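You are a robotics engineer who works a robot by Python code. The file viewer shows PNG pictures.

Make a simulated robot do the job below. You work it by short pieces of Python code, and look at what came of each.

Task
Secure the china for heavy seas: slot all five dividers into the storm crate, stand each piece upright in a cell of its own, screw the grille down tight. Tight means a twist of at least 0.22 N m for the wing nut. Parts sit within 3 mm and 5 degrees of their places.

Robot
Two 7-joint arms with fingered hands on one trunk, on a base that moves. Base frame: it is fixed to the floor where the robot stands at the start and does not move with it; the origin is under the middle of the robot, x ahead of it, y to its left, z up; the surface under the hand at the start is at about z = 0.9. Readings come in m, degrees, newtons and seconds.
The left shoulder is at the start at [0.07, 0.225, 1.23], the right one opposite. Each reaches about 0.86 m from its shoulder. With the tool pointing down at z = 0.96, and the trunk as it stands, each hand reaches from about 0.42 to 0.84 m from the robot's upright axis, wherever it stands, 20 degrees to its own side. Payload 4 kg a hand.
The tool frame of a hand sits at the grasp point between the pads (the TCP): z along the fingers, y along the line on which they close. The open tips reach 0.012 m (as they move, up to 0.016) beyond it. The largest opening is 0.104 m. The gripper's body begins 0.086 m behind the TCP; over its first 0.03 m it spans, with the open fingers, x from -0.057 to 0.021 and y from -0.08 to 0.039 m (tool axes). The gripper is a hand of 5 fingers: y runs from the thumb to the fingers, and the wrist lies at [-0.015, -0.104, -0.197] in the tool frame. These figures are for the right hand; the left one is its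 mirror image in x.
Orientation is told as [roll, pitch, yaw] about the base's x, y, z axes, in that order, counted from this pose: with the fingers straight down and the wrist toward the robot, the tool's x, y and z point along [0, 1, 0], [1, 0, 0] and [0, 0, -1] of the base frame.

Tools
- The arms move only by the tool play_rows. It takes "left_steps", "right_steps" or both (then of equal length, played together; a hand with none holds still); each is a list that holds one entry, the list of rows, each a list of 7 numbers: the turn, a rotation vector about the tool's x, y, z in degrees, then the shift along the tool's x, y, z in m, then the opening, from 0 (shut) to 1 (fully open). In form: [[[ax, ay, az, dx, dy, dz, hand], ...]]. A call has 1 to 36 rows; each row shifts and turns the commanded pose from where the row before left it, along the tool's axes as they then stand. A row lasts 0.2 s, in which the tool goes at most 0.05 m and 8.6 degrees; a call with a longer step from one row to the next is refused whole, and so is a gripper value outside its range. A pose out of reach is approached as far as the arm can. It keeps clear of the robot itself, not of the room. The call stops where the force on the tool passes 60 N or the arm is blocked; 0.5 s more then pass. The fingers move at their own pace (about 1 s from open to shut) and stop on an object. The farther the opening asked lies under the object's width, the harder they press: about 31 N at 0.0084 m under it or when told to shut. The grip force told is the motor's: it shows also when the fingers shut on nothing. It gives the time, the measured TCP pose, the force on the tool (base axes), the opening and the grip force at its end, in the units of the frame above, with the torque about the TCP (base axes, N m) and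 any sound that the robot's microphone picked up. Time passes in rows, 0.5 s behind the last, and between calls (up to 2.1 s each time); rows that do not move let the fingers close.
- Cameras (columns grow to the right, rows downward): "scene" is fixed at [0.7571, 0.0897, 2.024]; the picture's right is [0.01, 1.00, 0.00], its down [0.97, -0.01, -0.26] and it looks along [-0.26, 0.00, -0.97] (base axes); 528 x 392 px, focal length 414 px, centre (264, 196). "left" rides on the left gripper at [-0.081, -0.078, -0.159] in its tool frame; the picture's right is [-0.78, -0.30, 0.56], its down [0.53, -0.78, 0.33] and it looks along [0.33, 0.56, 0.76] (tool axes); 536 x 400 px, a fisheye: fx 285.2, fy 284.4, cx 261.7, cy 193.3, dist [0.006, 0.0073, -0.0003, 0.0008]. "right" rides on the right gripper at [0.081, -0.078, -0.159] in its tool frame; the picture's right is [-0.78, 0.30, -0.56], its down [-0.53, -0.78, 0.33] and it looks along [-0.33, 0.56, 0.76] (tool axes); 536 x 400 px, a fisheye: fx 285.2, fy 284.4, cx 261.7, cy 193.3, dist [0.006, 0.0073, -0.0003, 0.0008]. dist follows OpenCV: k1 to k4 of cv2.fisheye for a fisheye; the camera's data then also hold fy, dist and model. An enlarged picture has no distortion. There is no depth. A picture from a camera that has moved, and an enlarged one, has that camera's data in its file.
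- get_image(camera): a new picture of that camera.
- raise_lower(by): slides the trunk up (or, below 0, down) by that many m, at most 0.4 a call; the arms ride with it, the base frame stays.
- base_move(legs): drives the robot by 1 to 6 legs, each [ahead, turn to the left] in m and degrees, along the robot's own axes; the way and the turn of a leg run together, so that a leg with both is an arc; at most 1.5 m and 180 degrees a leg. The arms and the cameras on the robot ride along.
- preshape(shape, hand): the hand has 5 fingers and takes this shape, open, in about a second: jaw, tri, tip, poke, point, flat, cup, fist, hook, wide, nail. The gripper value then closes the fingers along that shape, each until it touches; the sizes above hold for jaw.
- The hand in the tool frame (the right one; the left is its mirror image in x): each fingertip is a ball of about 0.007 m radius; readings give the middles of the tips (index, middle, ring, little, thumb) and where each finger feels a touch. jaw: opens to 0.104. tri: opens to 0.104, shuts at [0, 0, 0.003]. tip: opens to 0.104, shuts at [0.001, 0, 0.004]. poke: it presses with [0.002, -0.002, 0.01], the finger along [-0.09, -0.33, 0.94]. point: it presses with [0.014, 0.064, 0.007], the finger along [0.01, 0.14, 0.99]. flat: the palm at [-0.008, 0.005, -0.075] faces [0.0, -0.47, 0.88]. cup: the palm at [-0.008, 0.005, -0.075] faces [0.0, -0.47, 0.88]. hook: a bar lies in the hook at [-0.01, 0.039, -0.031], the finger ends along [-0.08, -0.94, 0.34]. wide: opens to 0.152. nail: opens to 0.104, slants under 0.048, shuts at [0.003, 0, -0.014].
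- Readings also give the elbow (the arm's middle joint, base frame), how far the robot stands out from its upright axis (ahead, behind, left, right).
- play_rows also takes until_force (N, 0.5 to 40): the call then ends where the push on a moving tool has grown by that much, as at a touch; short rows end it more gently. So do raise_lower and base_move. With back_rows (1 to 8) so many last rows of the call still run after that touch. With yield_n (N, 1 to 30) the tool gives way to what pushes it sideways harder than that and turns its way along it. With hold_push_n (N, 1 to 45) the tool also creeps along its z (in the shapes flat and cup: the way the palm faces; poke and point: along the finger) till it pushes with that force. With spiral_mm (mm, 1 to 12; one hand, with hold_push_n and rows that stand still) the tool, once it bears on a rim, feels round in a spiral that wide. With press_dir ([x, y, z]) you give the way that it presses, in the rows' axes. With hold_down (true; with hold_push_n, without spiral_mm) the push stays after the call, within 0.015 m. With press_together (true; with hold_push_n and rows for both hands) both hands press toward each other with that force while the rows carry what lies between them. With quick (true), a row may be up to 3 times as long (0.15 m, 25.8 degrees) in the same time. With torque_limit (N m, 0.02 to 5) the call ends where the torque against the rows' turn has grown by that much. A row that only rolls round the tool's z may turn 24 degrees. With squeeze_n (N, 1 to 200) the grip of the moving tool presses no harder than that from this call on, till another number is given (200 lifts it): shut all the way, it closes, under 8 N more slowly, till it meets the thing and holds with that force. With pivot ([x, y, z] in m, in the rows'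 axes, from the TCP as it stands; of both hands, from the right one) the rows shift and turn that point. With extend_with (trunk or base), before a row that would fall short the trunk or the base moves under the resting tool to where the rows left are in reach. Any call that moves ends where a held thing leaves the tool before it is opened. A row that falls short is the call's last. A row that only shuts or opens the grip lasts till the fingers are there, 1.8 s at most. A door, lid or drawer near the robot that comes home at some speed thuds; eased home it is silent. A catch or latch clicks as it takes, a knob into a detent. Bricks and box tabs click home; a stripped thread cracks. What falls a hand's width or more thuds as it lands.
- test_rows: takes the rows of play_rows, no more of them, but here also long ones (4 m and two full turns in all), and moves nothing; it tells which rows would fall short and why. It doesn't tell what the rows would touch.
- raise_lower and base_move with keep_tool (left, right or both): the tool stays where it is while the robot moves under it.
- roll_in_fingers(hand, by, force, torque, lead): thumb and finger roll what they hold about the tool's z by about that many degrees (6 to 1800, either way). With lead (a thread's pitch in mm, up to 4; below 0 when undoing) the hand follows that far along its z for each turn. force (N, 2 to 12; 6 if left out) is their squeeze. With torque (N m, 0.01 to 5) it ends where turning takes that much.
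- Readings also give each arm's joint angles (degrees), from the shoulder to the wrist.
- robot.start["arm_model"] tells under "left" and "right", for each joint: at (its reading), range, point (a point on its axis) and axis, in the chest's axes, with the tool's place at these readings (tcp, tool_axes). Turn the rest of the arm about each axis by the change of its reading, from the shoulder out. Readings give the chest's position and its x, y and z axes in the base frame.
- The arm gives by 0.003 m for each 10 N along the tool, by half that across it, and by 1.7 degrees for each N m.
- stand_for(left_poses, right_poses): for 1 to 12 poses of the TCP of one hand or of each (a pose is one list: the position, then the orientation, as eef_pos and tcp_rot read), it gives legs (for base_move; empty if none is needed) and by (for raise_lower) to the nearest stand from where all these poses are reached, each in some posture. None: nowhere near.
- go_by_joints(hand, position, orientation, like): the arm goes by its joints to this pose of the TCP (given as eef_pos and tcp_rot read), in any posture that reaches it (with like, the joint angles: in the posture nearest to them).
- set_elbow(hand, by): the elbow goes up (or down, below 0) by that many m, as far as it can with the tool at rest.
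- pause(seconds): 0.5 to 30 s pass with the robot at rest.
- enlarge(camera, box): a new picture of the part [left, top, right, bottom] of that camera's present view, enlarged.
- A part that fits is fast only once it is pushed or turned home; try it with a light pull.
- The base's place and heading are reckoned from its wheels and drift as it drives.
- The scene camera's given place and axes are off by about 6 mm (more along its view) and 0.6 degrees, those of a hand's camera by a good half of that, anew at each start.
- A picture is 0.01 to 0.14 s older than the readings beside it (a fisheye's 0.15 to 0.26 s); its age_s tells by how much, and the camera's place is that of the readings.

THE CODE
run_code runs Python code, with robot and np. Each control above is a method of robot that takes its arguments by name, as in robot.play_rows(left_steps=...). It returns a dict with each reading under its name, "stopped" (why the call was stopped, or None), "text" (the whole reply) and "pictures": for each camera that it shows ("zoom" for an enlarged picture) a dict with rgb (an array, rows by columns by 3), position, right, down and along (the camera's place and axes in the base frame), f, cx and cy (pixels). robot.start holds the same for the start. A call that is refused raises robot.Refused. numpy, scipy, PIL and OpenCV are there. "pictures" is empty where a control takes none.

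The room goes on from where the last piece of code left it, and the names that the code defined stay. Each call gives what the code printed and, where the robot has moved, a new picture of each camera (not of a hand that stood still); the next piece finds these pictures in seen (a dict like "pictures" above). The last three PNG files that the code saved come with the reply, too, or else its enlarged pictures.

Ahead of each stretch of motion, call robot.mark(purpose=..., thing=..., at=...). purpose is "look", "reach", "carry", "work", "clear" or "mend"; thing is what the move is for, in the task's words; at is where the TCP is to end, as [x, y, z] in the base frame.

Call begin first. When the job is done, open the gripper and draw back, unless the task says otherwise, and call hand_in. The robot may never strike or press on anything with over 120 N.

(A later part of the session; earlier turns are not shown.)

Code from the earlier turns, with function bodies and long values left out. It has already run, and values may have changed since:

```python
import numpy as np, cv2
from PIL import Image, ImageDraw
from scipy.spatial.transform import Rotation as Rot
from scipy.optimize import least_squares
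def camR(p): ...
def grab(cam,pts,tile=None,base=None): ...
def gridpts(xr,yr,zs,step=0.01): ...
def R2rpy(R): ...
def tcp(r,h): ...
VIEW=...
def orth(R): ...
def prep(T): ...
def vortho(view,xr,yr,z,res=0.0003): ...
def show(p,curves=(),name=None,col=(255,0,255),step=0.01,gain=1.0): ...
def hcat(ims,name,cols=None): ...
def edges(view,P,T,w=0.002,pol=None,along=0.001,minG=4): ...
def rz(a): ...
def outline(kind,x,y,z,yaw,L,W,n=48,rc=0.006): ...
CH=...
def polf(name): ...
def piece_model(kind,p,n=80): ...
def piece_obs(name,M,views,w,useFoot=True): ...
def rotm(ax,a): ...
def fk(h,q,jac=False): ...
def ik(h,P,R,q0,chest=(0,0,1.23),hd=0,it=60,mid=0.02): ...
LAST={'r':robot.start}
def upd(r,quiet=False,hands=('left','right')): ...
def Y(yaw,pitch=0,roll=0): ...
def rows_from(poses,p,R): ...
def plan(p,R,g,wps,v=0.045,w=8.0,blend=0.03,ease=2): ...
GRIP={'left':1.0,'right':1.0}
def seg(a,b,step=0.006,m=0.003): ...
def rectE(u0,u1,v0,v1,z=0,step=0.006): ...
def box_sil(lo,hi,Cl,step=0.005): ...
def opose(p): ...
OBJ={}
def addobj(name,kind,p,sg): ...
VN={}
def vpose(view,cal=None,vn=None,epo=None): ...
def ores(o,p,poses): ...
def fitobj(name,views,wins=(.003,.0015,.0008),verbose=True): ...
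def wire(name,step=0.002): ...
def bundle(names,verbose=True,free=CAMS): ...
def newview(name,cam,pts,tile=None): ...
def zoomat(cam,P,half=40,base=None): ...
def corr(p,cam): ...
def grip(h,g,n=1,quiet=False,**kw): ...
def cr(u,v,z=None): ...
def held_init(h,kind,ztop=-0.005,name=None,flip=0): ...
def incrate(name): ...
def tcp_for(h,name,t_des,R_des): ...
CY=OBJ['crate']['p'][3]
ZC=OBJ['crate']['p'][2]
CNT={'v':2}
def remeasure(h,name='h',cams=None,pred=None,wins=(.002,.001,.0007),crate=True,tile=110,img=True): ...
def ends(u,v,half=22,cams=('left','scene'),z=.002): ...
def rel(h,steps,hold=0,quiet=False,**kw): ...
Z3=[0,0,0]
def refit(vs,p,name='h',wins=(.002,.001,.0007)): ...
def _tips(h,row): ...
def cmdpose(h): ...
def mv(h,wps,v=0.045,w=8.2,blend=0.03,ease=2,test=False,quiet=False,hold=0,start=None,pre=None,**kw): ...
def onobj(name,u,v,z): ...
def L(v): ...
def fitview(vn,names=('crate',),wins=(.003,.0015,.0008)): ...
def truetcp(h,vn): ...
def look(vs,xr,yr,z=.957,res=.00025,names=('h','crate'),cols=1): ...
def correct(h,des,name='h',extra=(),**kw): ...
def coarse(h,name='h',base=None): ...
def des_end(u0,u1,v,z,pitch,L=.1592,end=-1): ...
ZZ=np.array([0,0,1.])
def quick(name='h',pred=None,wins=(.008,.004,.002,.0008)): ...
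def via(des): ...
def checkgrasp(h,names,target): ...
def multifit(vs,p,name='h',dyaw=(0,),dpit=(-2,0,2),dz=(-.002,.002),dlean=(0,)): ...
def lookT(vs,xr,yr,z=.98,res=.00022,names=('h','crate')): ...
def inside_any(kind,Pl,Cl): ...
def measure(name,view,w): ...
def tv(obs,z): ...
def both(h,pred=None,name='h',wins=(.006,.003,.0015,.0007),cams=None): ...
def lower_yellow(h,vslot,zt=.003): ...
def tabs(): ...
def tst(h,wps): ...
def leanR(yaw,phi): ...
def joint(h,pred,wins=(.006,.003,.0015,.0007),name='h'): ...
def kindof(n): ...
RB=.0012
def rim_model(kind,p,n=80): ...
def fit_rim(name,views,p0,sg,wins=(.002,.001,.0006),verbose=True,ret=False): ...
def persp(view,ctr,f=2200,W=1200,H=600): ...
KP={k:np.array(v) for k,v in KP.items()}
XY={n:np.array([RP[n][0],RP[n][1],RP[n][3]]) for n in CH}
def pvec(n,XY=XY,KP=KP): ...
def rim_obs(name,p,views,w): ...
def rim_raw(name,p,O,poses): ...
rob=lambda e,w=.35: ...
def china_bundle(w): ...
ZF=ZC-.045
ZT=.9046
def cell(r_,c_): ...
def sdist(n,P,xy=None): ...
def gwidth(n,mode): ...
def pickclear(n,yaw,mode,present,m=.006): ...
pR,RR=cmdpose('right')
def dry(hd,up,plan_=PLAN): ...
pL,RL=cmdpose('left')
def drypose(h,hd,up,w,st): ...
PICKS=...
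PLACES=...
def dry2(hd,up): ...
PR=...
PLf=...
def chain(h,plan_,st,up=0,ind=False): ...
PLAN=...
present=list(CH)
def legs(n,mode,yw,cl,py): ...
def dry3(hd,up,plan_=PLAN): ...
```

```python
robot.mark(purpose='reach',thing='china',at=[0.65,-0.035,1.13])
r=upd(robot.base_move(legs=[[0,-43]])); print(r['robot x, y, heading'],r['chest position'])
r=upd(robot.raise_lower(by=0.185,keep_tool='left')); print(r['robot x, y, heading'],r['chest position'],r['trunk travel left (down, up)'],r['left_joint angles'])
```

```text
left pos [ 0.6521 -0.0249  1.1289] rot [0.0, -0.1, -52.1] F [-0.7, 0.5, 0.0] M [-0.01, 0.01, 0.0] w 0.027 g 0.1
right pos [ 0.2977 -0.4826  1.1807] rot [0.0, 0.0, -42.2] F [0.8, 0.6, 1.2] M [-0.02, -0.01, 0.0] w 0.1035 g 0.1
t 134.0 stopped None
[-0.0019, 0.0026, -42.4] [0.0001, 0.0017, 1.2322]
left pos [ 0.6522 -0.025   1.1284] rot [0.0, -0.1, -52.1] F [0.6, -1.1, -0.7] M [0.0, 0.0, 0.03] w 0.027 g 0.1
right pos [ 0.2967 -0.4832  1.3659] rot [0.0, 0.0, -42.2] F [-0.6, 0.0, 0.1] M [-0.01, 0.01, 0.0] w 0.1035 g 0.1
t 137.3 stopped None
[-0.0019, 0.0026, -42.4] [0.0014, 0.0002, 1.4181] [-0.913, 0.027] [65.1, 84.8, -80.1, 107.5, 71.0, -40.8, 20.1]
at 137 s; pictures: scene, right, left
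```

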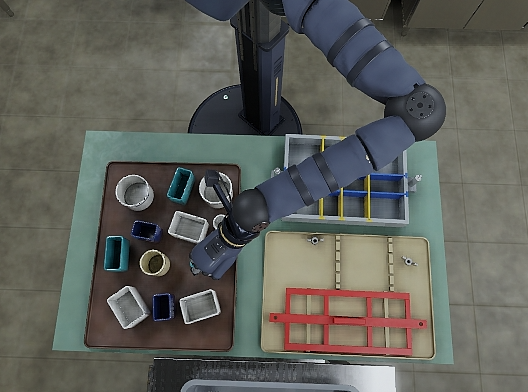

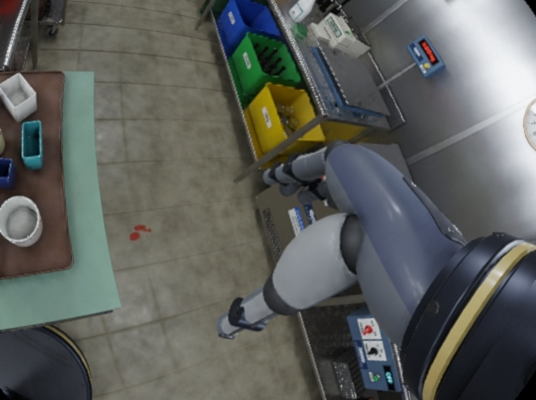

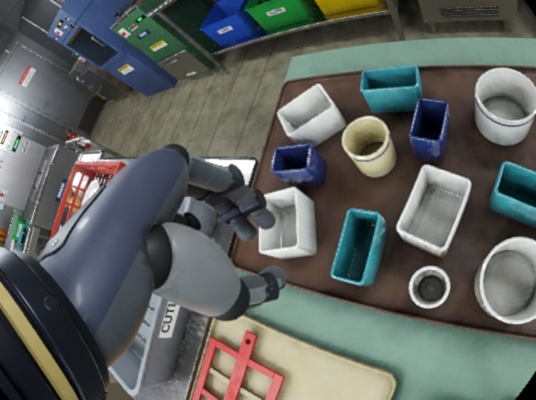

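```python
TRAY=list(CH); POS={n:pvec(n) for n in CH}   # rim poses, updated as pieces move
EP={'t':np.zeros(3),'R':np.eye(3)}
def toTrue(p,R): return EP['R']@p+EP['t'],EP['R']@R
_tcp0=tcp; _cmd0=cmdpose
def tcp(r,h): return toTrue(*_tcp0(r,h))
def cmdpose(h): return toTrue(*_cmd0(h))
def newview(name,cam,pts,tile=None):
    base=robot.get_image(camera=cam)['pictures'][cam]; pts=np.array(pts)
    if cam!='scene': pts=(pts-EP['t'])@EP['R']
    T=prep(grab(cam,pts,tile=tile,base=base)); C,R=np.array(T[0]['position'],float),orth(camR(T[0]))
    if cam!='scene': C,R=toTrue(C,R)
    VIEW[name]=dict(cam=cam,C=C,R=R,T=T,base=base); return len(T)
def pin(vn,pieces=(),objs=(),wins=(.003,.0015,.0008),sg=(.0015,.1),verbose=True):
    nsg=np.array([sg[0]]*3+[np.radians(sg[1])]*3)
    for w in wins:
        CO={n:rim_obs(n,POS[n],[vn],w) for n in pieces}
        for n in objs: measure(n,vn,w)
        x0=VN.get(vn,np.zeros(6))
        def f(d):
            x=x0+d*.001; ps={vn:vpose(vn,None,{vn:x})}; k=.0003/max(.0003,w/4)
            r=[rob(rim_raw(n,POS[n],CO[n],ps)*k,.5) for n in pieces]+[rob(ores(dict(OBJ[n],obs={vn:OBJ[n]['obs'][vn]}),OBJ[n]['p'],ps)*k,.5) for n in objs]
            return np.r_[np.concatenate(r),x/nsg]
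        s=least_squares(f,np.zeros(6)); VN[vn]=x0+s.x*.001
    ps={vn:vpose(vn)}; e=np.concatenate([rim_raw(n,POS[n],CO[n],ps) for n in pieces]+[ores(dict(OBJ[n],obs={vn:OBJ[n]['obs'].pop(vn)}),OBJ[n]['p'],ps) for n in objs])
    if verbose: print(vn,'shift mm',(VIEW[vn]['R']@VN[vn][:3]*1000).round(2),'deg',np.degrees(VIEW[vn]['R']@VN[vn][3:]).round(2),'n',len(e),'med %.2f'%(np.median(abs(e))*1000))
def rims(names,n=160): return [m[0] for k in names for m in rim_model(CH[k][0],POS[k],n)]
newview('LE','left',np.vstack(rims(TRAY,24)+[wire('grille0',.02)]),tile=110)
pin('LE',TRAY,('grille0',),wins=(.008,.005,.003,.0015,.0008),sg=(.01,1.0))
show(vortho('LE',(.38,.88),(-.35,.25),.965,.0005),rims(TRAY)+[wire('grille0')],'a.png',step=.02)
```

```text
LE shift mm [-1.99 -1.76  1.25] deg [-0.04  0.04 -0.04] n 1126 med 0.07
at 137 s; pictures: a.png
```

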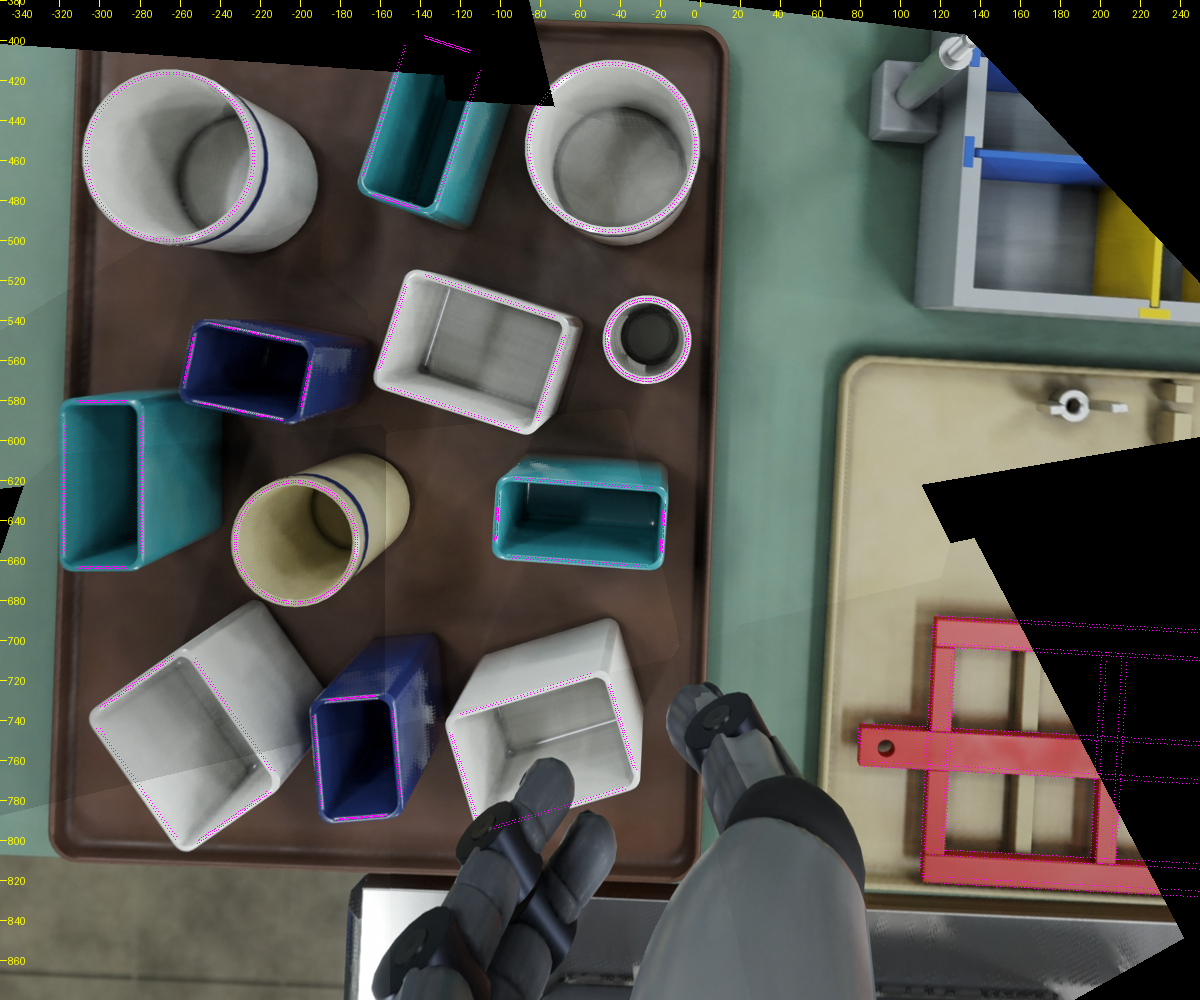

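```python
EP['t']=np.array([-.0016,-.0014,.0005])
DEPTH={'blue':.0085,'teal':.006,'wh':.006,'bowl':.009,'egg':.012,'mug':.012}
def rk(P): return L((np.array(P)-EP['t'])@EP['R'])
NAME={'blue':'blue pot','teal':'teal pot','wh':'white dish','bowl':'bowl','egg':'egg cup','mug':'beaker'}
CUR={}
def reach(n,mode,yaw,margin=.006,via=None,test=False,off=(0,0),zt=1.035,**kw):
    k=kindof(n); w=gwidth(n,mode); op=min(1,(w+2*margin)/.104); Q=Y(yaw)
    g=np.r_[POS[n][:2],POS[n][2]-DEPTH[k]+.0035]+Q[:,1]*(.0005+off[1])+Q[:,0]*off[0]
    p,R=cmdpose('left'); wps=list(via or [])+[(np.r_[g[:2],g[2]+.055],Q,op),(g+[0,0,.008],Q,op),(g,Q,op)]
    poses=plan(p,R,GRIP['left'],wps[:-1],.045,8.2,.03,2)+[(g+[0,0,.003],Q,op),(g,Q,op)]
    rows=rows_from(poses,p,R); t=robot.test_rows(left_steps=[rows])['text'].split('\n')[0]; print(len(rows),t)
    if test or 'every row' not in t: return None
    robot.mark(purpose='reach',thing=NAME[k],at=rk(g))
    r=upd(robot.play_rows(left_steps=[rows]),hands=('left',)); GRIP['left']=op
    CUR.update(n=n,mode=mode,yaw=yaw,g=g,w=w); return r
def tipcheck(n=None,pieces=None,objs=()):
    n=n or CUR['n']; CNT['v']+=1; vn='L%d'%CNT['v']; p,_=tcp(LAST['r'],'left')
    pieces=pieces if pieces is not None else [k for k in TRAY if np.linalg.norm(POS[k][:2]-p[:2])<.16]
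    newview(vn,'left',np.vstack(rims(pieces,24)+[wire(o,.02) for o in objs]),tile=130); pin(vn,pieces,objs)
    p,R=truetcp('left',vn); W=p+np.array(LAST['r']['left_fingertips'])@R.T; Rg=rz(CUR['yaw'])
    q=(W[[0,1,4]]-POS[n][:3])@Rg*1000; hw=CUR['w']*500
    print('gap fingers %.1f %.1f thumb %.1f | sideways %.1f | depth'%(q[0,0]-7-hw,q[1,0]-7-hw,-q[2,0]-7.7-hw,(q[0,1]+q[1,1])/4+q[2,1]/2),(-q[:,2]).round(1),'yaw',R2rpy(R).round(1))
    Image.fromarray(np.array(zoomat('left',(p-EP['t']),90)['rgb']).astype(np.uint8)).save('a.png'); CUR['true']=(p,R); return vn
r=reach('blue1','n',-11.75)
if r: vn=tipcheck()
```

```text
11 every row is in reach
left pos [ 0.5682 -0.2237  0.9625] rot [-0.1, -0.1, -11.7] F [-0.4, -0.2, -0.9] M [-0.02, 0.0, 0.04] w 0.053 g 0.1
t 140.0 stopped None
L46 shift mm [ 1.06 -1.63 -0.25] deg [-0.01 -0.03 -0.12] n 244 med 0.04
gap fingers 8.3 8.2 thumb 3.4 | sideways -1.0 | depth [9.5 8.9 7.6] yaw [ -0.1  -0.1 -11.8]
at 140 s; pictures: scene, left, a.png
```

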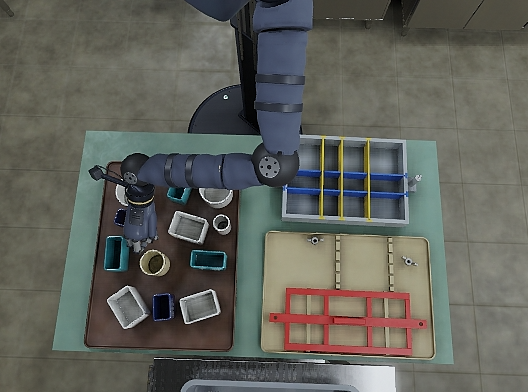

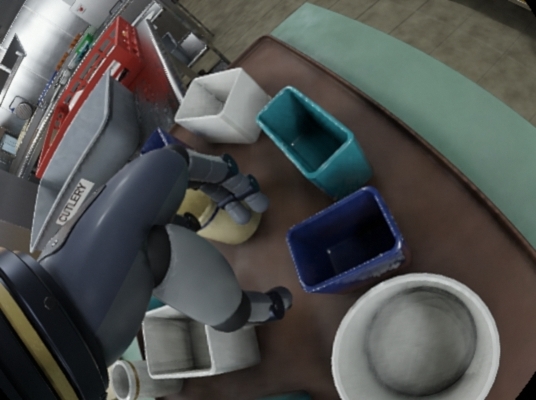

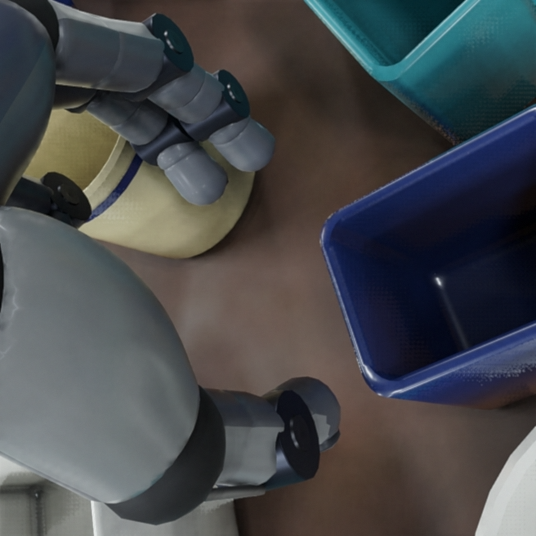

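```python
print(r['text'])
p0_=np.array([0.6522,-0.025,1.1284])+EP['t']; g=CUR['g']; Q=Y(-11.75)
for a,b,c in plan(p0_,Y(-52.1),.25,[(np.r_[g[:2],g[2]+.055],Q,.52),(g+[0,0,.008],Q,.52)],.045,8.2,.03,2): print(a,R2rpy(b).round(1),round(c,2))
newview('SM','scene',gridpts((.39,.82),(-.35,.01),[.905,.97],.015))
newview('LM','left',gridpts((.40,.70),(-.35,-.1),[.905,.97],.02),tile=130)
VN['LM']=VN[vn].copy()
hcat([show(vortho(v,(.38,.72),(-.36,-.06),.966,.0004),rims(TRAY),step=.02) for v in ('SM','LM')],'a.png')
```

```text
time: 140.0
left_eef_pos: [0.5682, -0.2237, 0.9625]
left_tcp_rot: [-0.1, -0.1, -11.7]
left_ft_force: [-0.4, -0.2, -0.9]
left_moment: [-0.02, 0.0, 0.04]
left_width: 0.053
left_grip_force: 0.1
left_shape: tri
left_fingertips: [[-0.0091, 0.034, 0.0042], [0.008, 0.0339, 0.0035], [0.0244, -0.0077, -0.0557], [0.0357, -0.009, -0.0622], [0.0011, -0.0349, 0.0021]]
left_joint angles: [52.0, 37.0, -82.1, 90.0, 21.0, -75.4, 95.5]
left_elbow: [0.489, 0.1093, 1.2513]
right_eef_pos: [0.2969, -0.4836, 1.3662]
right_tcp_rot: [0.0, 0.0, -42.2]
right_ft_force: [-0.7, -0.9, 0.5]
right_moment: [0.0, 0.0, -0.03]
right_width: 0.1035
right_grip_force: 0.1
right_shape: jaw
right_fingertips: [[0.0061, 0.0582, 0.0031], [-0.0106, 0.0592, 0.0039], [-0.0288, 0.0599, 0.0003], [-0.0431, 0.0574, -0.0189], [-0.0005, -0.0593, 0.0022]]
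right_joint angles: [87.3, 40.5, -59.2, 110.1, -116.9, 101.7, -121.4]
right_elbow: [-0.0387, -0.5382, 1.4154]
left joints allow a turn about the tool's z of: [60.0, -110.0]
trunk travel left (down, up): [-0.913, 0.027]
robot x, y, heading: [-0.0019, 0.0026, -42.4]
stands out: [0.63, 0.27, 0.48, 0.502]
chest position: [0.0007, -0.0007, 1.4185]
chest axes: [[0.7422, -0.6702, -0.0001], [0.6702, 0.7422, -0.0003], [0.0002, 0.0001, 1.0]]
[ 0.6458 -0.0377  1.1226] [  0.    0.  -49.8] 0.27
[ 0.6362 -0.0603  1.11  ] [  0.    0.  -45.2] 0.3
[ 0.6218 -0.0942  1.0912] [  0.    0.  -38.3] 0.34
[ 0.6074 -0.1281  1.0723] [  0.    0.  -31.5] 0.39
[ 0.593  -0.162   1.0534] [  0.    0.  -24.6] 0.43
[ 0.5786 -0.196   1.0345] [  0.    0.  -17.7] 0.48
[ 0.5676 -0.2217  1.0112] [  0.    0.  -11.7] 0.52
[ 0.5661 -0.2253  0.985 ] [  0.    0.  -11.7] 0.52
[ 0.5661 -0.2253  0.9712] [  0.    0.  -11.7] 0.52
at 140 s; pictures: a.png
```

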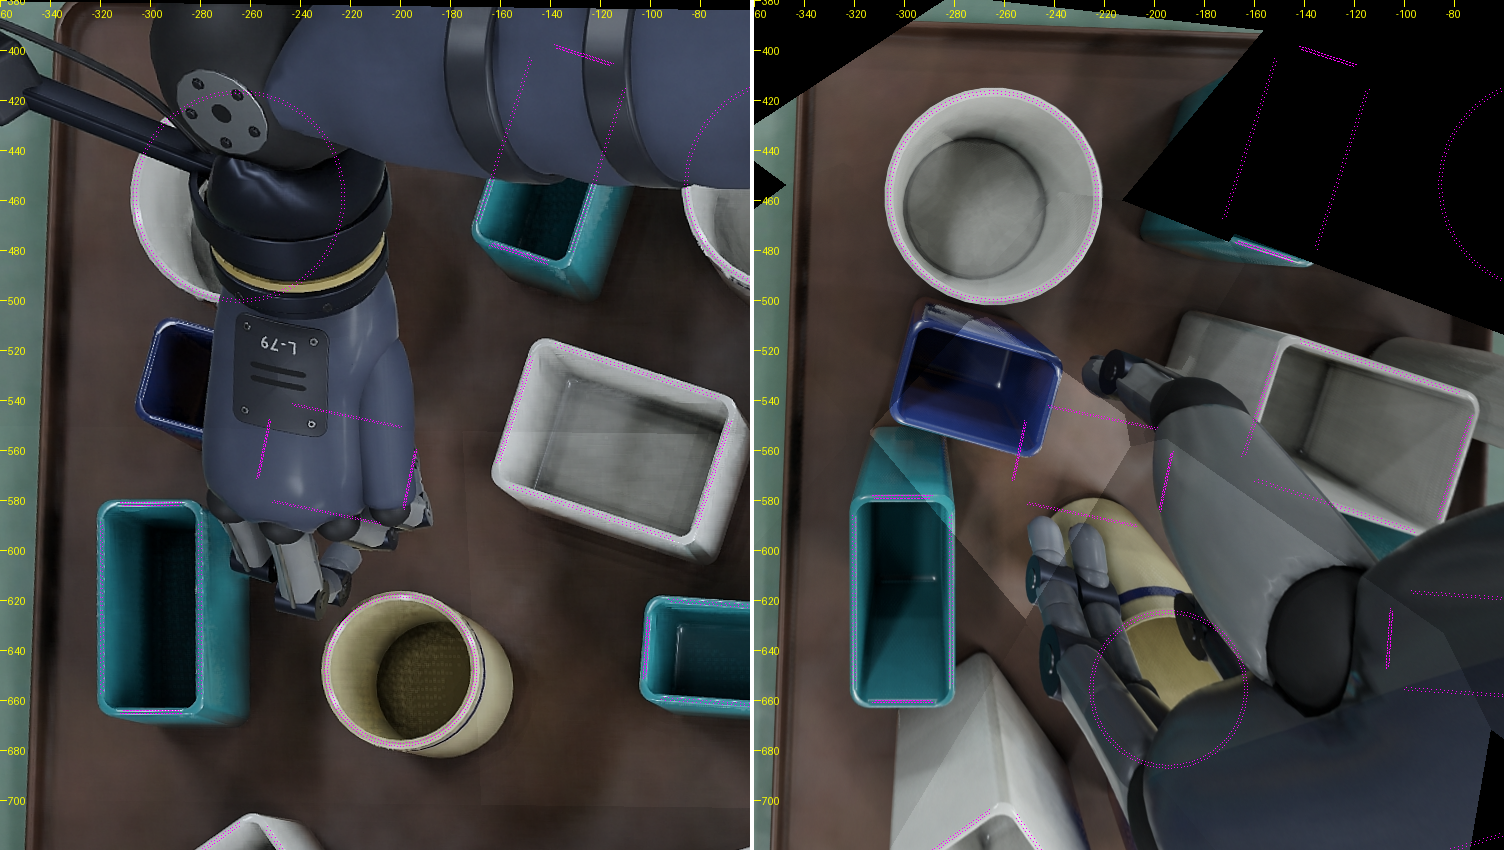

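```python
p0=POS['blue1'].copy(); p0[:2]=[.5345,-.2712]; p0[3]=72.5
POS['blue1']=fit_rim('blue1',['SM','LM'],p0,[.01,.01,.002,10,.0001,.0001,.0001],wins=(.003,.0015,.0008)); XY['blue1']=POS['blue1'][[0,1,3]]
for n in ('bowl2','teal3','mug','wh1','teal1'):
    q=fit_rim(n,['SM','LM'],POS[n],[.01,.01,.0003,10,.0001,.0001,.0001],verbose=False); print(n,((q-POS[n])[:3]*1000).round(1),round(q[3]-POS[n][3],2))
yw=POS['blue1'][3]-180; print(yw,pickclear('blue1',yw,'l',TRAY),pickclear('blue1',yw+90,'n',TRAY))
hcat([show(vortho(v,(.46,.62),(-.34,-.19),.968,.00025),rims(TRAY),step=.02) for v in ('SM','LM')],'a.png')
```

```text
blue1 [ 0.5352 -0.2713  0.9673 74.5229  0.0626  0.0426  0.0031] n {'SM': 40, 'LM': 80} med 0.05
bowl2 [-0.  0. -0.] 0.0
teal3 [0. 0. 0.] -0.03
mug [-0.  -0.1 -0.2] 0.0
wh1 [-0.  -0.   0.1] 0.01
teal1 [-0.1 -0.   0. ] 0.06
-105.47709388368281 (np.float64(21.2), 'bowl2', 'f2') (np.float64(-10.3), 'bowl2', 'thumb')
at 140 s; pictures: a.png
```

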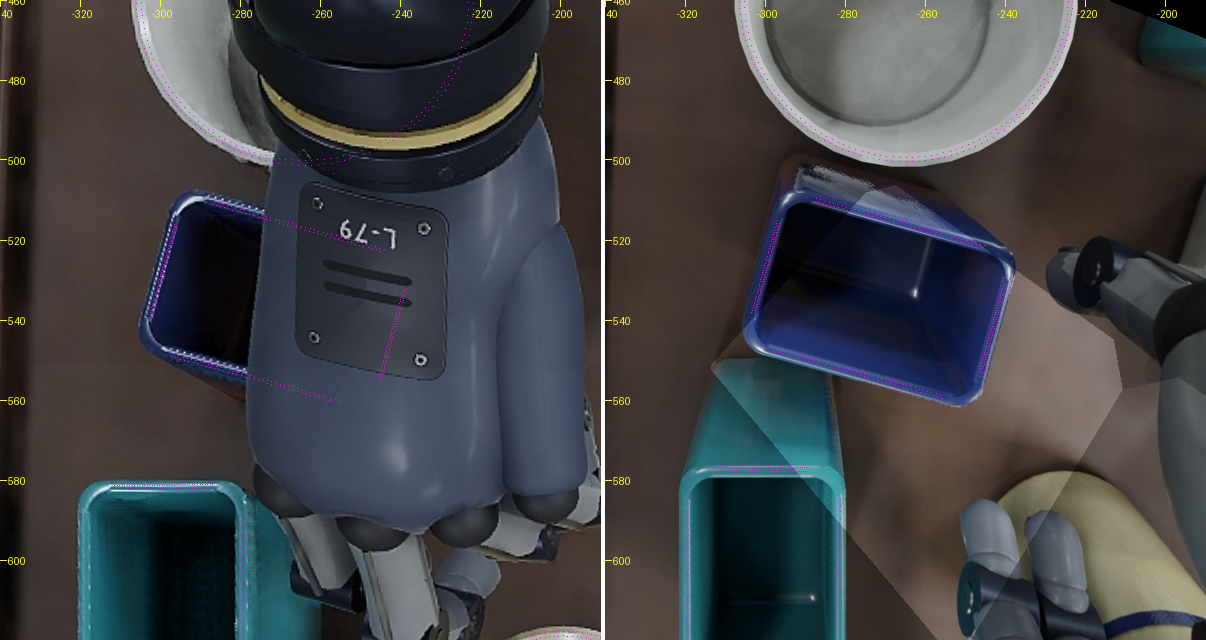

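```python
def reach(n,mode,yaw,margin=.006,via=None,test=False,purpose='reach',pre=None,up=.022,v=.045):
    k=kindof(n); w=gwidth(n,mode); op=min(1,(w+2*margin+.002)/.104); Q=Y(yaw)
    g=np.r_[POS[n][:2],POS[n][2]-DEPTH[k]+.0035]+Q[:,1]*.0005; pg=np.r_[g[:2],POS[n][2]+up]
    p,R=cmdpose('left'); wps=[(a,(R if b is None else b),(GRIP['left'] if c is None else c)) for a,b,c in (via or [])]+[(np.r_[g[:2],pg[2]+.035],Q,op),(pg,Q,op)]
    rows=rows_from(plan(p,R,GRIP['left'],wps,v,8.2,.025,2),p,R)
    t=robot.test_rows(left_steps=[rows+[[0,0,0,0,0,float(pg[2]-g[2]),op]]])['text'].split('\n')[0]; print(len(rows),t)
    if test or 'every row' not in t: return None
    robot.mark(purpose=purpose,thing=NAME[k],at=rk(g))
    r=upd(robot.play_rows(left_steps=[rows+[[0,0,0,0,0,0,op]]]),hands=('left',)); GRIP['left']=op
    CUR.update(n=n,mode=mode,yaw=yaw,g=g,w=w); return r
def tipcheck(objs=(),img=True):
    n=CUR['n']; CNT['v']+=1; vn='L%d'%CNT['v']; p,_=tcp(LAST['r'],'left')
    pieces=[k for k in TRAY if np.linalg.norm(POS[k][:2]-p[:2])<.2]
    newview(vn,'left',np.vstack(rims(pieces,24)+[wire(o,.02) for o in objs]),tile=130); pin(vn,pieces,objs)
    print('rim points found',{k:int((abs(rim_raw(k,POS[k],rim_obs(k,POS[k],[vn],.001),{vn:vpose(vn)}))<.0003).sum()) for k in pieces})
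    p,R=truetcp('left',vn); W=p+np.array(LAST['r']['left_fingertips'])@R.T; Rg=rz(CUR['yaw'])
    q=(W[[0,1,4]]-POS[n][:3])@Rg*1000; hw=CUR['w']*500
    gf=(q[0,0]+q[1,0])/2-7-hw; gt=-q[2,0]-7.7-hw; side=(q[0,1]+q[1,1])/4+q[2,1]/2; zm=(q[0,2]+q[1,2])/4+q[2,2]/2
    print('gap fingers %.1f thumb %.1f | sideways %.1f | tips over rim'%(gf,gt,side),q[:,2].round(1),'rot',R2rpy(R).round(1))
    CUR['d']=Rg@np.array([-(gf-gt)/2,-side,-zm-DEPTH[kindof(n)]*1000])/1000; print('to go',(CUR['d']*1000).round(1))
    c=POS[n]; show(vortho(vn,(c[0]-.09,c[0]+.09),(c[1]-.11,c[1]+.11),c[2],.0003),rims(pieces),'a.png',step=.02); return vn
p,R=cmdpose('left')
r=reach('blue1','l',yw,via=[(p+[0,0,.05],None,None)],purpose='mend')
if r: vn=tipcheck()
```

```text
16 every row is in reach
left pos [ 0.5372 -0.2688  0.9891] rot [0.2, -0.1, -105.6] F [-0.1, 0.1, 0.1] M [0.0, 0.0, 0.01] w 0.0742 g 0.1
t 143.7 stopped None
L47 shift mm [-0.61 -0.59  0.45] deg [ 0.04 -0.09 -0.05] n 321 med 0.05
rim points found {'bowl2': 79, 'mug': 34, 'teal1': 75, 'teal3': 25, 'blue1': 40, 'wh1': 63}
gap fingers 5.6 thumb 8.2 | sideways -0.9 | tips over rim [18.6 19.2 19.8] rot [   0.3   -0.  -105.6]
to go [  0.5  -1.5 -27.9]
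at 144 s; pictures: scene, left, a.png
```

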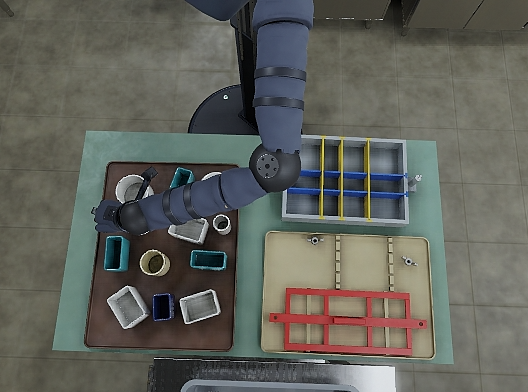

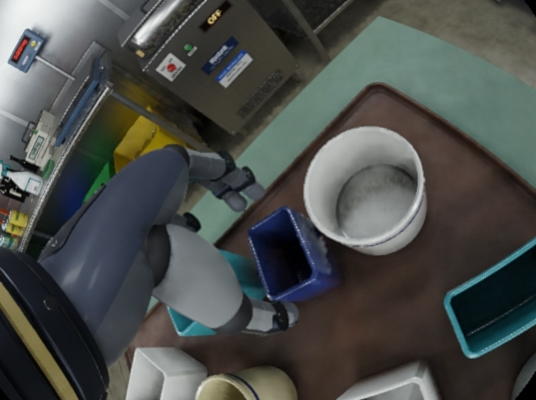

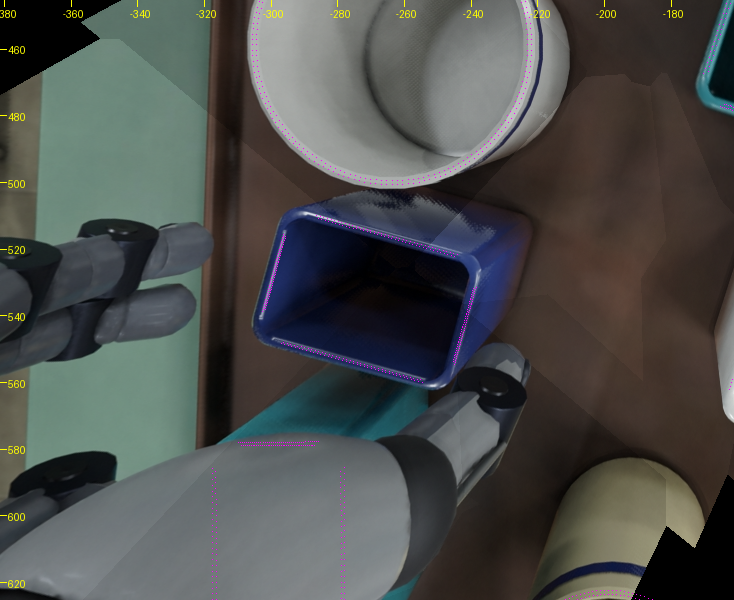

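```python
def take(sq=12):
    d=CUR['d']; dz=d[2]; n=int(np.ceil(-dz/.005)); st=[(np.array([d[0]/2,d[1]/2,0])*(i<2)+[0,0,dz/n],Z3) for i in range(n)]
    r=rel('left',st,until_force=3)
    if r['stopped']: return r
    r=grip('left',0,squeeze_n=sq); print('tips',[r['left_fingertips'][i] for i in (0,1,4)],'touch',r['left_touch']); return r
r=take()
```

```text
left pos [ 0.5395 -0.2702  0.9624] rot [0.2, 0.0, -105.6] F [0.4, 0.3, -0.6] M [-0.03, -0.03, 0.02] w 0.0742 g 0.1
t 145.3 stopped None
left pos [ 0.5396 -0.2703  0.9623] rot [0.2, -0.1, -105.6] F [0.2, 1.0, 0.2] M [0.04, 0.02, -0.01] w 0.0577 g 11.9
t 146.8 stopped None
tips [[-0.0093, 0.0357, 0.0046], [0.0077, 0.0368, 0.0044], [0.0001, -0.0368, 0.0027]] touch [[-0.0087, 0.0311, 0.0037], [0.0076, 0.0312, 0.0037], None, None, [-0.0004, -0.0317, 0.0027]]
at 147 s; pictures: scene, left
```

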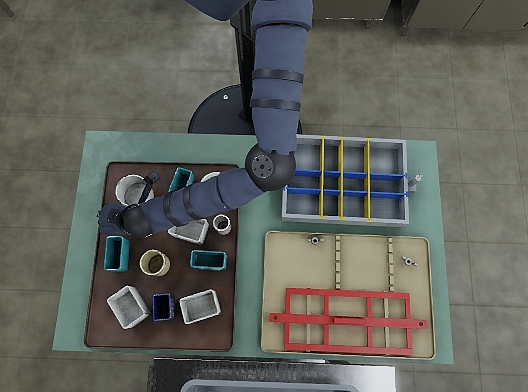

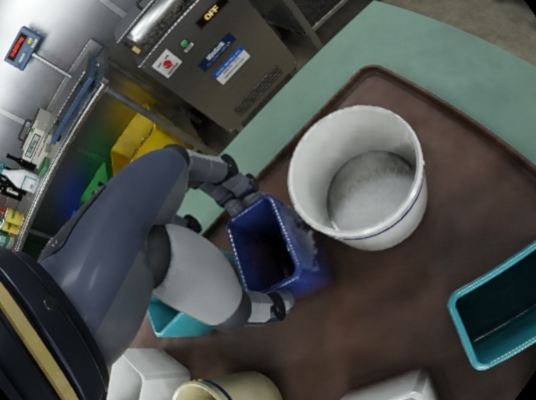

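```python
def carry(cl,yaw,mid=(.51,.10),hover=.008,zclear=.99,test=False,v=.04):
    n=CUR['n']; k=kindof(n); top=KP[k][0]; H=top-ZT; below=H-DEPTH[k]+.0035   # bottom under the TCP
    p,R=cmdpose('left'); c=cell(*cl); zc=zclear+below; Q=Y(yaw); hv=np.r_[c[:2],ZC+hover+below]
    y0=CUR['yaw']; wps=[(np.r_[p[:2],zc+.004],R,0)]
    if mid is not None:
        d1=np.linalg.norm(p[:2]-mid); d2=np.linalg.norm(c[:2]-mid); wps+=[(np.r_[mid,zc+.004],Y(y0+(yaw-y0)*min(1,1.1*d1/(d1+d2))),0)]
    wps+=[(np.r_[c[:2],zc+.002],Q,0),(hv,Q,0)]
    rows=rows_from(plan(p,R,0,wps,v,7.5,.022,2),p,R)
    t=robot.test_rows(left_steps=[rows+[[0,0,0,0,0,hover+.045,0]]])['text'].split('\n')[0]; print(len(rows),t)
    if test or 'every row' not in t: return None
    robot.mark(purpose='carry',thing=NAME[k],at=rk(hv-(hover+.045)*ZZ))
    r=upd(robot.play_rows(left_steps=[rows+[[0]*7]*2]),hands=('left',))
    if n in TRAY: TRAY.remove(n)
    CUR.update(cl=cl,pyaw=yaw,H=H); print('touch',r['left_touch']); return r
INC=[]
def heldcheck(pred=None):
    n=CUR['n']; k=kindof(n); CNT['v']+=1; vl,vs_='L%d'%CNT['v'],'S%d'%CNT['v']; p,R=tcp(LAST['r'],'left'); H=CUR['H']
    ly=CUR['pyaw']+(90 if CUR['mode']=='n' else 0)
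    p0=np.r_[p[:2],p[2]-.0035+DEPTH[k],ly,KP[k][1:4],0,0] if pred is None else np.array(pred)
    ring=np.vstack([m[0] for m in rim_model(CH[n][0],p0,24)]); cw=wire('crate',.012)
    newview(vl,'left',np.vstack([ring,ring-[0,0,H],cw]),tile=120); pin(vl,[],('crate',))
    newview(vs_,'scene',np.vstack([ring,ring-[0,0,H]]))
    pt,Rt=truetcp('left',vl)
    if pred is None: p0[:3]+=pt-p
    best=None
    for dz in (0,-.002,.002):
        q0=p0.copy(); q0[2]+=dz
        q,m=fit_rim(n,[vl,vs_],q0,[.003,.003,.003,3,.00005,.00005,.00005,3,3],wins=(.0025,.0015,.0008),verbose=False,ret=True)
        if best is None or m>best[1]: best=(q,m)
    q=best[0]; CUR['q']=q; Rt_=Rot.from_rotvec(np.radians([q[7],q[8],0])).as_matrix(); bot=q[:3]-Rt_[:,2]*H; c=cell(*CUR['cl']); Rc=rz(CY)
    print('inliers',best[1],'| true tcp-cell',((pt-c)@Rc*1000).round(1),'| top-cell',((q[:3]-c)@Rc*1000).round(1),'bottom-cell',((bot-c)@Rc*1000).round(1),'yaw err %.2f tilt'%(q[3]-(CY+90*round((q[3]-CY)/90))),q[7:].round(2))
    kind=CH[n][0]; cur=[m[0] for m in rim_model(kind,q,160)]; foot=outline(kind,0,0,0,q[3] if kind=='r' else 0,q[4]-.002,q[5]-.002,160)[0]@Rt_.T+bot
    hcat([show(vortho(v,(q[0]-.075,q[0]+.075),(q[1]-.085,q[1]+.085),q[2]-.02,.00025),cur+[foot],step=.02,gain=1.15) for v in (vl,vs_)],'a.png'); return vl,vs_
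r=carry((2,3),CY-90)
if r: vs=heldcheck()
```

```text
21 every row is in reach
left pos [0.4424 0.3324 1.0193] rot [-0.2, 0.0, -94.0] F [-0.6, 1.4, -1.3] M [-0.02, 0.0, -0.01] w 0.0577 g 12.2
t 151.7 stopped None
touch [[-0.0093, 0.0303, 0.0047], [0.0096, 0.0309, 0.0038], None, None, [0.0, -0.0321, 0.0023]]
L48 shift mm [ 2.21  0.54 -0.78] deg [ 0.05 -0.    0.  ] n 212 med 0.11
inliers 88 | true tcp-cell [ 3.3  2.5 64.1] | top-cell [ 1.4  1.5 67.1] bottom-cell [4.2 4.  3.6] yaw err 0.85 tilt [ 2.16 -2.64]
at 152 s; pictures: scene, left, a.png
```

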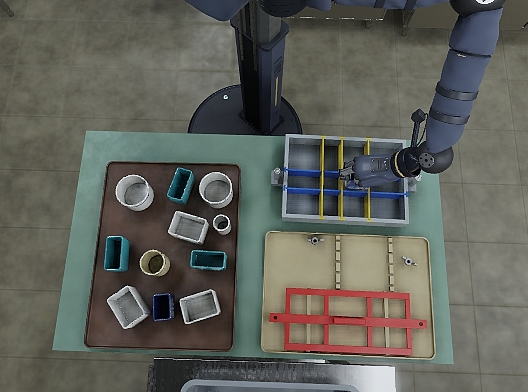

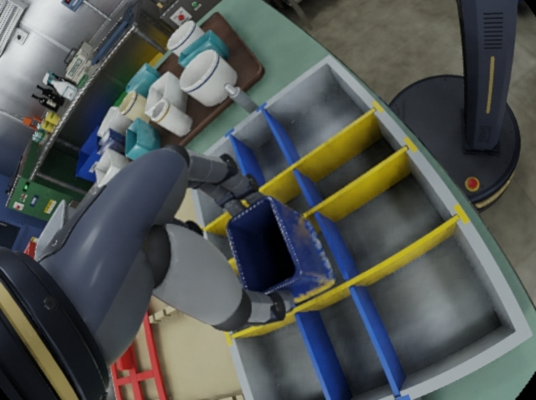

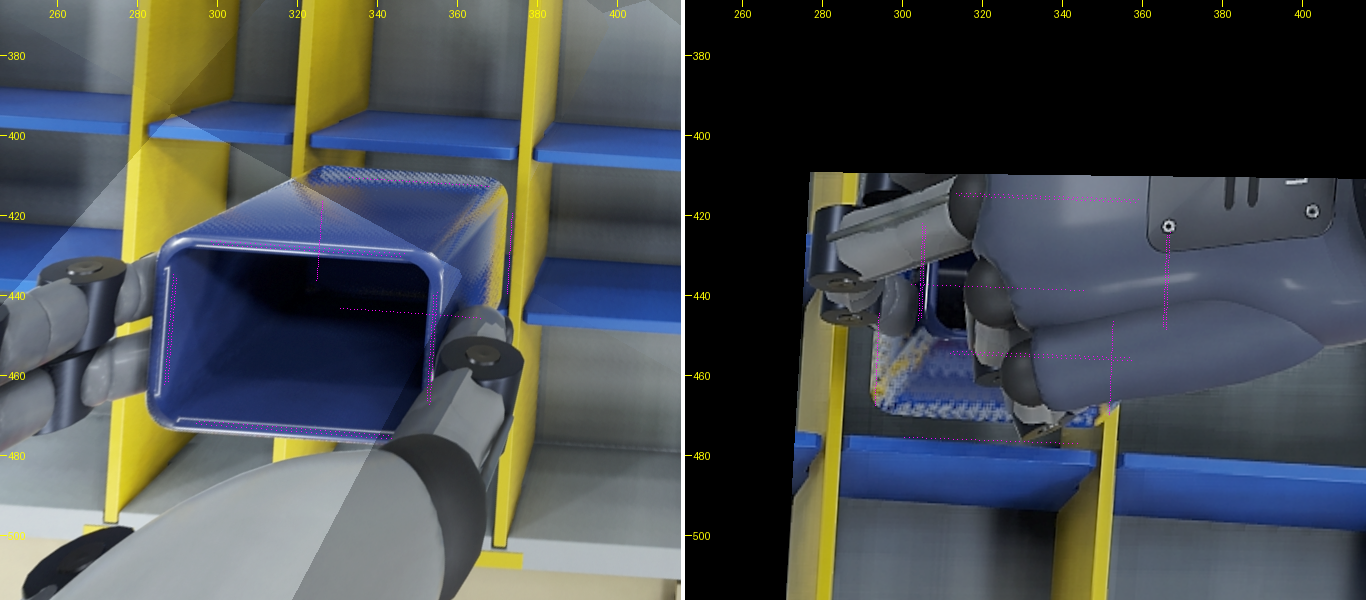

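```python
RF=.003; RCN=.0055
def body_local(kind,Lx,Wx,H,t,Cl,n=64):
    """silhouette samples in the piece's frame (origin: rim centre): points, tangents (T x ray = into the material), offsets, class"""
    if kind=='c': Wx=Lx
    out=[]
    def ring(z,a,b,want,off,flip,cls,thr=0):
        P,T=outline(kind,0,0,z,0,a,b,n); nr=np.cross(T,[0,0,1.]); d=P-Cl; d/=np.linalg.norm(d,axis=1)[:,None]; f=(nr*d).sum(1); s=f*want>thr
        out.append((P[s],T[s]*flip,np.full(s.sum(),off),np.full(s.sum(),cls)))
    ring(-RB,Lx-2*RB,Wx-2*RB,1,RB,1,0); ring(-RB,Lx-2*t+2*RB,Wx-2*t+2*RB,-1,RB,-1,1); ring(-H+RF,Lx-2*RF,Wx-2*RF,-1,RF,1,2,.04)
    if kind=='c': cs=[(np.zeros(2),Lx/2)]
    else: cs=[(np.array([a*(Lx/2-RCN),b*(Wx/2-RCN)]),RCN) for a in(-1,1) for b in(-1,1)]
    for sg in (-1,1):
        a0=np.arctan2(-Cl[1],-Cl[0])
        ang=[((np.arctan2(*(c-Cl[:2])[::-1])-a0+np.pi)%(2*np.pi)-np.pi)*sg+np.arcsin(min(1,r_/np.linalg.norm(c-Cl[:2]))) for c,r_ in cs]; c,r_=cs[int(np.argmax(ang))]
        if np.linalg.norm(Cl[:2])>Lx*.75:
            z=np.linspace(-.012,-H+.008,12); P=np.c_[np.tile(c,(12,1)),z]; d=c-Cl[:2]; left=np.array([-d[1],d[0],0])*sg
            T=np.tile([0,0,1.],(12,1)); T=T if np.cross(T[0],P[0]-Cl)@left<0 else -T
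            out.append((P,T,np.full(12,r_),np.full(12,3)))
    return [np.concatenate([o[i] for o in out]) for i in range(4)]
def ppose(q): return np.array(q[:3]),Rot.from_rotvec(np.radians([q[4],q[5],0])).as_matrix()@rz(q[3])
def body_obs(name,q,views,w):
    k=kindof(name); t,R=ppose(q); O=[]
    for v in views:
        C,_=vpose(v); Pl,Tl,off,cls=body_local(CH[name][0],KP[k][1],KP[k][2],KP[k][0]-ZT,KP[k][3],R.T@(C-t))
        P=Pl@R.T+t; T=Tl@R.T; n=np.cross(T,P-C); n/=np.linalg.norm(n,axis=1)[:,None]; E=P-off[:,None]*n
        dc,ok,G=edges(v,E,T,w=w,minG=7); dc2,ok2,G2=edges(v,E,T,w=w,pol=polf(name),minG=7)
        use2=ok2&((cls==1)|(G2>.3*G)); dc[use2]=dc2[use2]; ok=np.where(cls==1,ok2,ok|use2)
        O.append((v,Pl[ok],Tl[ok],off[ok],cls[ok],dc[ok]))
    return O
def body_raw(q,O,poses):
    t,R=ppose(q); out=[]
    for v,Pl,Tl,off,cls,dc in O:
        C,Rv=poses[v]; n=np.cross(Tl@R.T,dc@Rv.T); n/=np.linalg.norm(n,axis=1)[:,None]; out.append(((Pl@R.T+t-C)*n).sum(1)-off)
    return np.concatenate(out)
def fit_body(name,views,q0,sg=(.003,.003,.002,3,3,3),wins=(.003,.0018,.001),start=None):
    q=np.array(q0 if start is None else start,float); sc=np.array([.001,.001,.001,1,1,1]); poses={v:vpose(v) for v in views}; sg=np.array(sg,float)
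    if CH[name][0]=='c': sg[3]=.01
    for w in wins:
        O=body_obs(name,q,views,w); k=min(1,.001/w*1.2)
        s=least_squares(lambda d:np.r_[rob(body_raw(q+d*sc,O,poses)*k,.5),(q+d*sc-q0)/sg],np.zeros(6)); q=q+s.x*sc
    e=body_raw(q,O,poses); cls=np.concatenate([o[4] for o in O])
    return q,int((abs(e)<.0004).sum()),e,cls
for n in ('wh1','wh2','teal2','teal3','blue2','mug','bowl2','egg'):
    q=np.r_[POS[n][:4],0,0]; vv=['S','R0','LE']; O=body_obs(n,q,vv,.0015); e=body_raw(q,O,{v:vpose(v) for v in vv}); cls=np.concatenate([o[4] for o in O])
    print(n,[(c,int((cls==c).sum()),round(float(np.median(e[cls==c]))*1000,2)) for c in range(4) if (cls==c).any()],fit_body(n,vv,q)[0]-q)
```

```text
wh1 [(0, 112, 0.03), (1, 80, 0.04), (2, 59, -0.15), (3, 55, -0.58)] [ 0.      0.      0.0001  0.0098 -0.1416 -0.0987]
wh2 [(0, 100, 0.03), (1, 80, -0.0), (2, 76, -0.31), (3, 58, -0.35)] [ 0.     -0.0001  0.      0.0436 -0.287  -0.3082]
teal2 [(0, 128, -0.01), (1, 64, -0.01), (2, 47, -0.18), (3, 65, -0.55)] [-0.0001  0.0003  0.0002 -0.6403 -2.1163  0.027 ]
teal3 [(0, 84, -0.07), (1, 88, 0.01), (2, 70, -0.32), (3, 57, -0.53)] [ 0.0001 -0.0001 -0.0001  0.0451 -0.2916 -0.172 ]
blue2 [(0, 112, -0.05), (1, 80, -0.03), (2, 78, -0.49), (3, 63, -0.51)] [ 0.0002 -0.0001 -0.0002 -0.3468  0.0448 -0.2374]
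mug [(0, 104, 0.01), (1, 89, 0.03), (2, 31, -1.34), (3, 71, -0.62)] [ 0.     -0.0001  0.0002  0.     -1.2855 -1.2944]
bowl2 [(0, 77, -0.03), (1, 63, -0.02), (2, 24, -1.29), (3, 56, -0.59)] [-0.0003 -0.0009 -0.0015  0.     -1.3823  0.0731]
egg [(0, 133, 0.03), (1, 59, -0.0), (2, 51, -1.29), (3, 45, -0.44)] [ 0.      0.      0.0001  0.     -0.8198  1.1703]
at 152 s; pictures: none, as the robot has not moved
```

```python
_bl=body_local
def body_local(kind,Lx,Wx,H,t,Cl,n=64):
    P,T,off,cls=_bl(kind,Lx,Wx,H,t,Cl,n); off=off-.00055*(cls==3)-(.0013 if kind=='c' else .0003)*(cls==2); return P,T,off,cls
def body_draw(name,q,v):
    k=kindof(name); t,R=ppose(q); C,_=vpose(v); Pl,Tl,off,cls=body_local(CH[name][0],KP[k][1],KP[k][2],KP[k][0]-ZT,KP[k][3],R.T@(C-t),n=160)
    P=Pl@R.T+t; n=np.cross(Tl@R.T,P-C); n/=np.linalg.norm(n,axis=1)[:,None]; return P-off[:,None]*n
def heldfit(vl,vs_,q0=None):
    n=CUR['n']; k=kindof(n); H=CUR['H']; pt,Rt=truetcp('left',vl)
    if q0 is None:
        tl=np.degrees(Rot.from_matrix(Rt@Y(CUR['pyaw']).T).as_rotvec())
        q0=np.r_[pt+Rt@[0,0,.0035-DEPTH[k]],CUR['pyaw']+tl[2]+(90 if CUR['mode']=='n' else 0),tl[:2]]
    best=None
    for d in ([0]*6,[0,0,-.002,0,0,0],[0,0,0,0,2,0],[0,0,0,0,-2,0],[0,0,0,0,0,2],[0,0,0,0,0,-2]):
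        res=fit_body(n,[vl,vs_],q0,start=q0+d)
        if best is None or res[1]>best[1]: best=res
    q,m,e,cls=best; CUR['q']=q; t,R=ppose(q); bot=t-R[:,2]*H; c=cell(*CUR['cl']); Rc=rz(CY)
    CUR['yerr']=0 if CH[n][0]=='c' else q[3]-(CY+90*round((q[3]-CY)/90)); CUR['bot']=bot
    print('inliers',[int(((abs(e)<.0004)&(cls==j)).sum()) for j in range(4)],'| tcp-cell',((pt-c)@Rc*1000).round(1),'| top-cell',((t-c)@Rc*1000).round(1),'| bottom-cell',((bot-c)@Rc*1000).round(1),'| yaw err %.2f tilt'%CUR['yerr'],q[4:].round(2))
    hcat([show(vortho(v,(q[0]-.075,q[0]+.075),(q[1]-.085,q[1]+.085),q[2]-.02,.00025),[body_draw(n,q,v)],step=.02,gain=1.15) for v in (vl,vs_)],'a.png')
def heldcheck():
    n=CUR['n']; k=kindof(n); CNT['v']+=1; vl,vs_='L%d'%CNT['v'],'S%d'%CNT['v']; p,R=tcp(LAST['r'],'left'); H=CUR['H']
    ring=outline('c',p[0],p[1],p[2]+.004,0,.125,.125,16)[0]; ring=np.vstack([ring,p,(ring+p)/2]); cw=wire('crate',.012)
    newview(vl,'left',np.vstack([ring,ring-[0,0,H],cw]),tile=120); pin(vl,[],('crate',))
    newview(vs_,'scene',np.vstack([ring,ring-[0,0,H]])); heldfit(vl,vs_); return vl,vs_
heldfit(*vs)
```

```text
inliers [29, 32, 51, 22] | tcp-cell [ 3.3  2.5 64.1] | top-cell [-0.3  2.1 70.3] | bottom-cell [-0.1  2.6  6.7] | yaw err -0.44 tilt [ 0.38 -0.19]
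at 152 s; pictures: a.png
```

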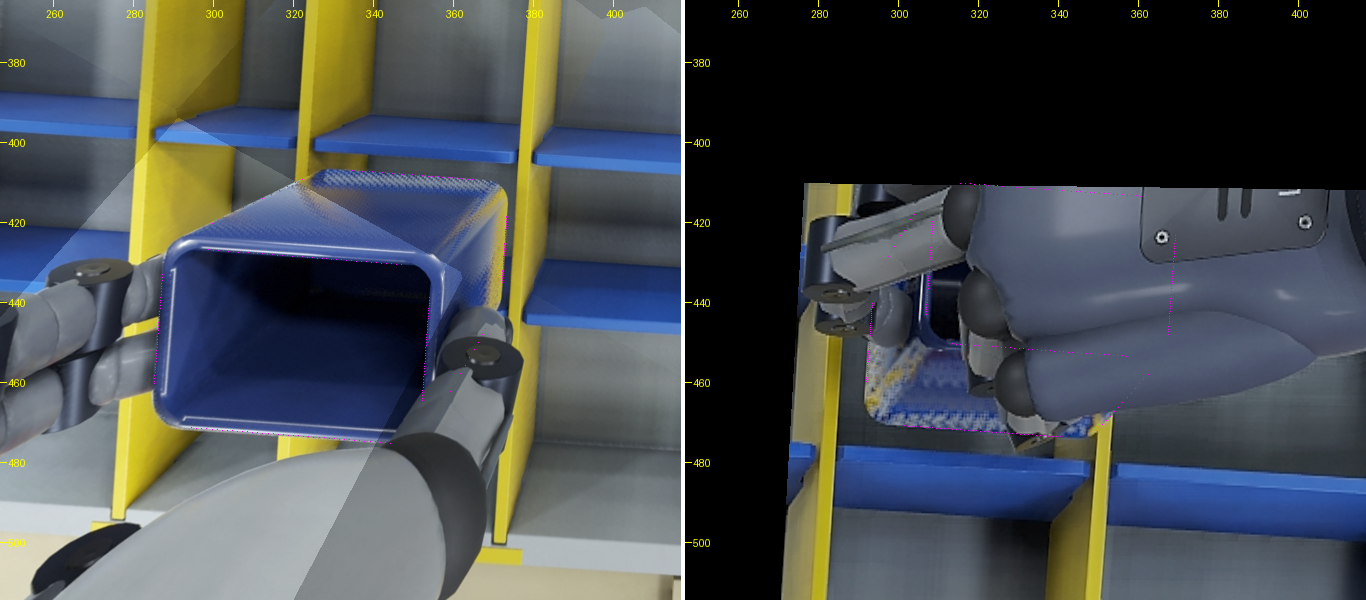

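```python
def setdown(off=(0,0),force=2.5,extra=.002):
    q=CUR['q']; t,Rq=ppose(q); c=cell(*CUR['cl'])+rz(CY)@[off[0],off[1],0]; H=CUR['H']; p,R=cmdpose('left')
    D=rz(-CUR['yerr'])@Rot.from_rotvec(-np.radians([q[4],q[5],0])*(np.hypot(q[4],q[5])>1.0)).as_matrix()
    pt=CUR.get('pt',None); mid=(t+CUR['bot'])/2; gp=t+[0,0,-.005]
    newmid=gp+D@(mid-gp); dxy=np.r_[(c-newmid)[:2],0]; dz=(CUR['bot'][2]-ZF)+extra
    Q=D@R; P1=p+dxy-.002*ZZ
    poses=plan(p,R,0,[(P1,Q,0)],v=.003,w=1.5,ease=0); z=.002
    while z<dz-1e-6:
        z=min(dz,z+(.005 if dz-z>.011 else .002)); poses.append((p+dxy-z*ZZ,Q,0))
    r=upd(robot.play_rows(left_steps=[rows_from(poses,p,R)+[[0]*7]],until_force=force),hands=('left',))
    print('went down %.1f of %.1f mm'%((p[2]-tcp(r,'left')[0][2])*1000,(dz-extra)*1000),r['left_touch'],r['left_width'])
    Image.fromarray(np.array(zoomat('left',np.array(r['left_eef_pos']),100)['rgb']).astype(np.uint8)).save('a.png'); return r
r=setdown()
```

```text
left pos [0.4425 0.3278 0.9664] rot [-0.1, 0.1, -93.5] F [0.0, 0.4, -0.6] M [-0.01, -0.01, -0.01] w 0.0572 g 11.6
t 155.5 stopped stopped in row 16 (left hand): the force on the tool changed by as much as was asked; the commanded pose now lies on the row's line, as far along as the tool got
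went down 53.7 of 51.7 mm [[-0.0089, 0.0305, 0.0035], [0.0091, 0.0309, 0.0039], None, None, [0.0015, -0.0324, 0.0032]] 0.0572
at 155 s; pictures: scene, left, a.png
```

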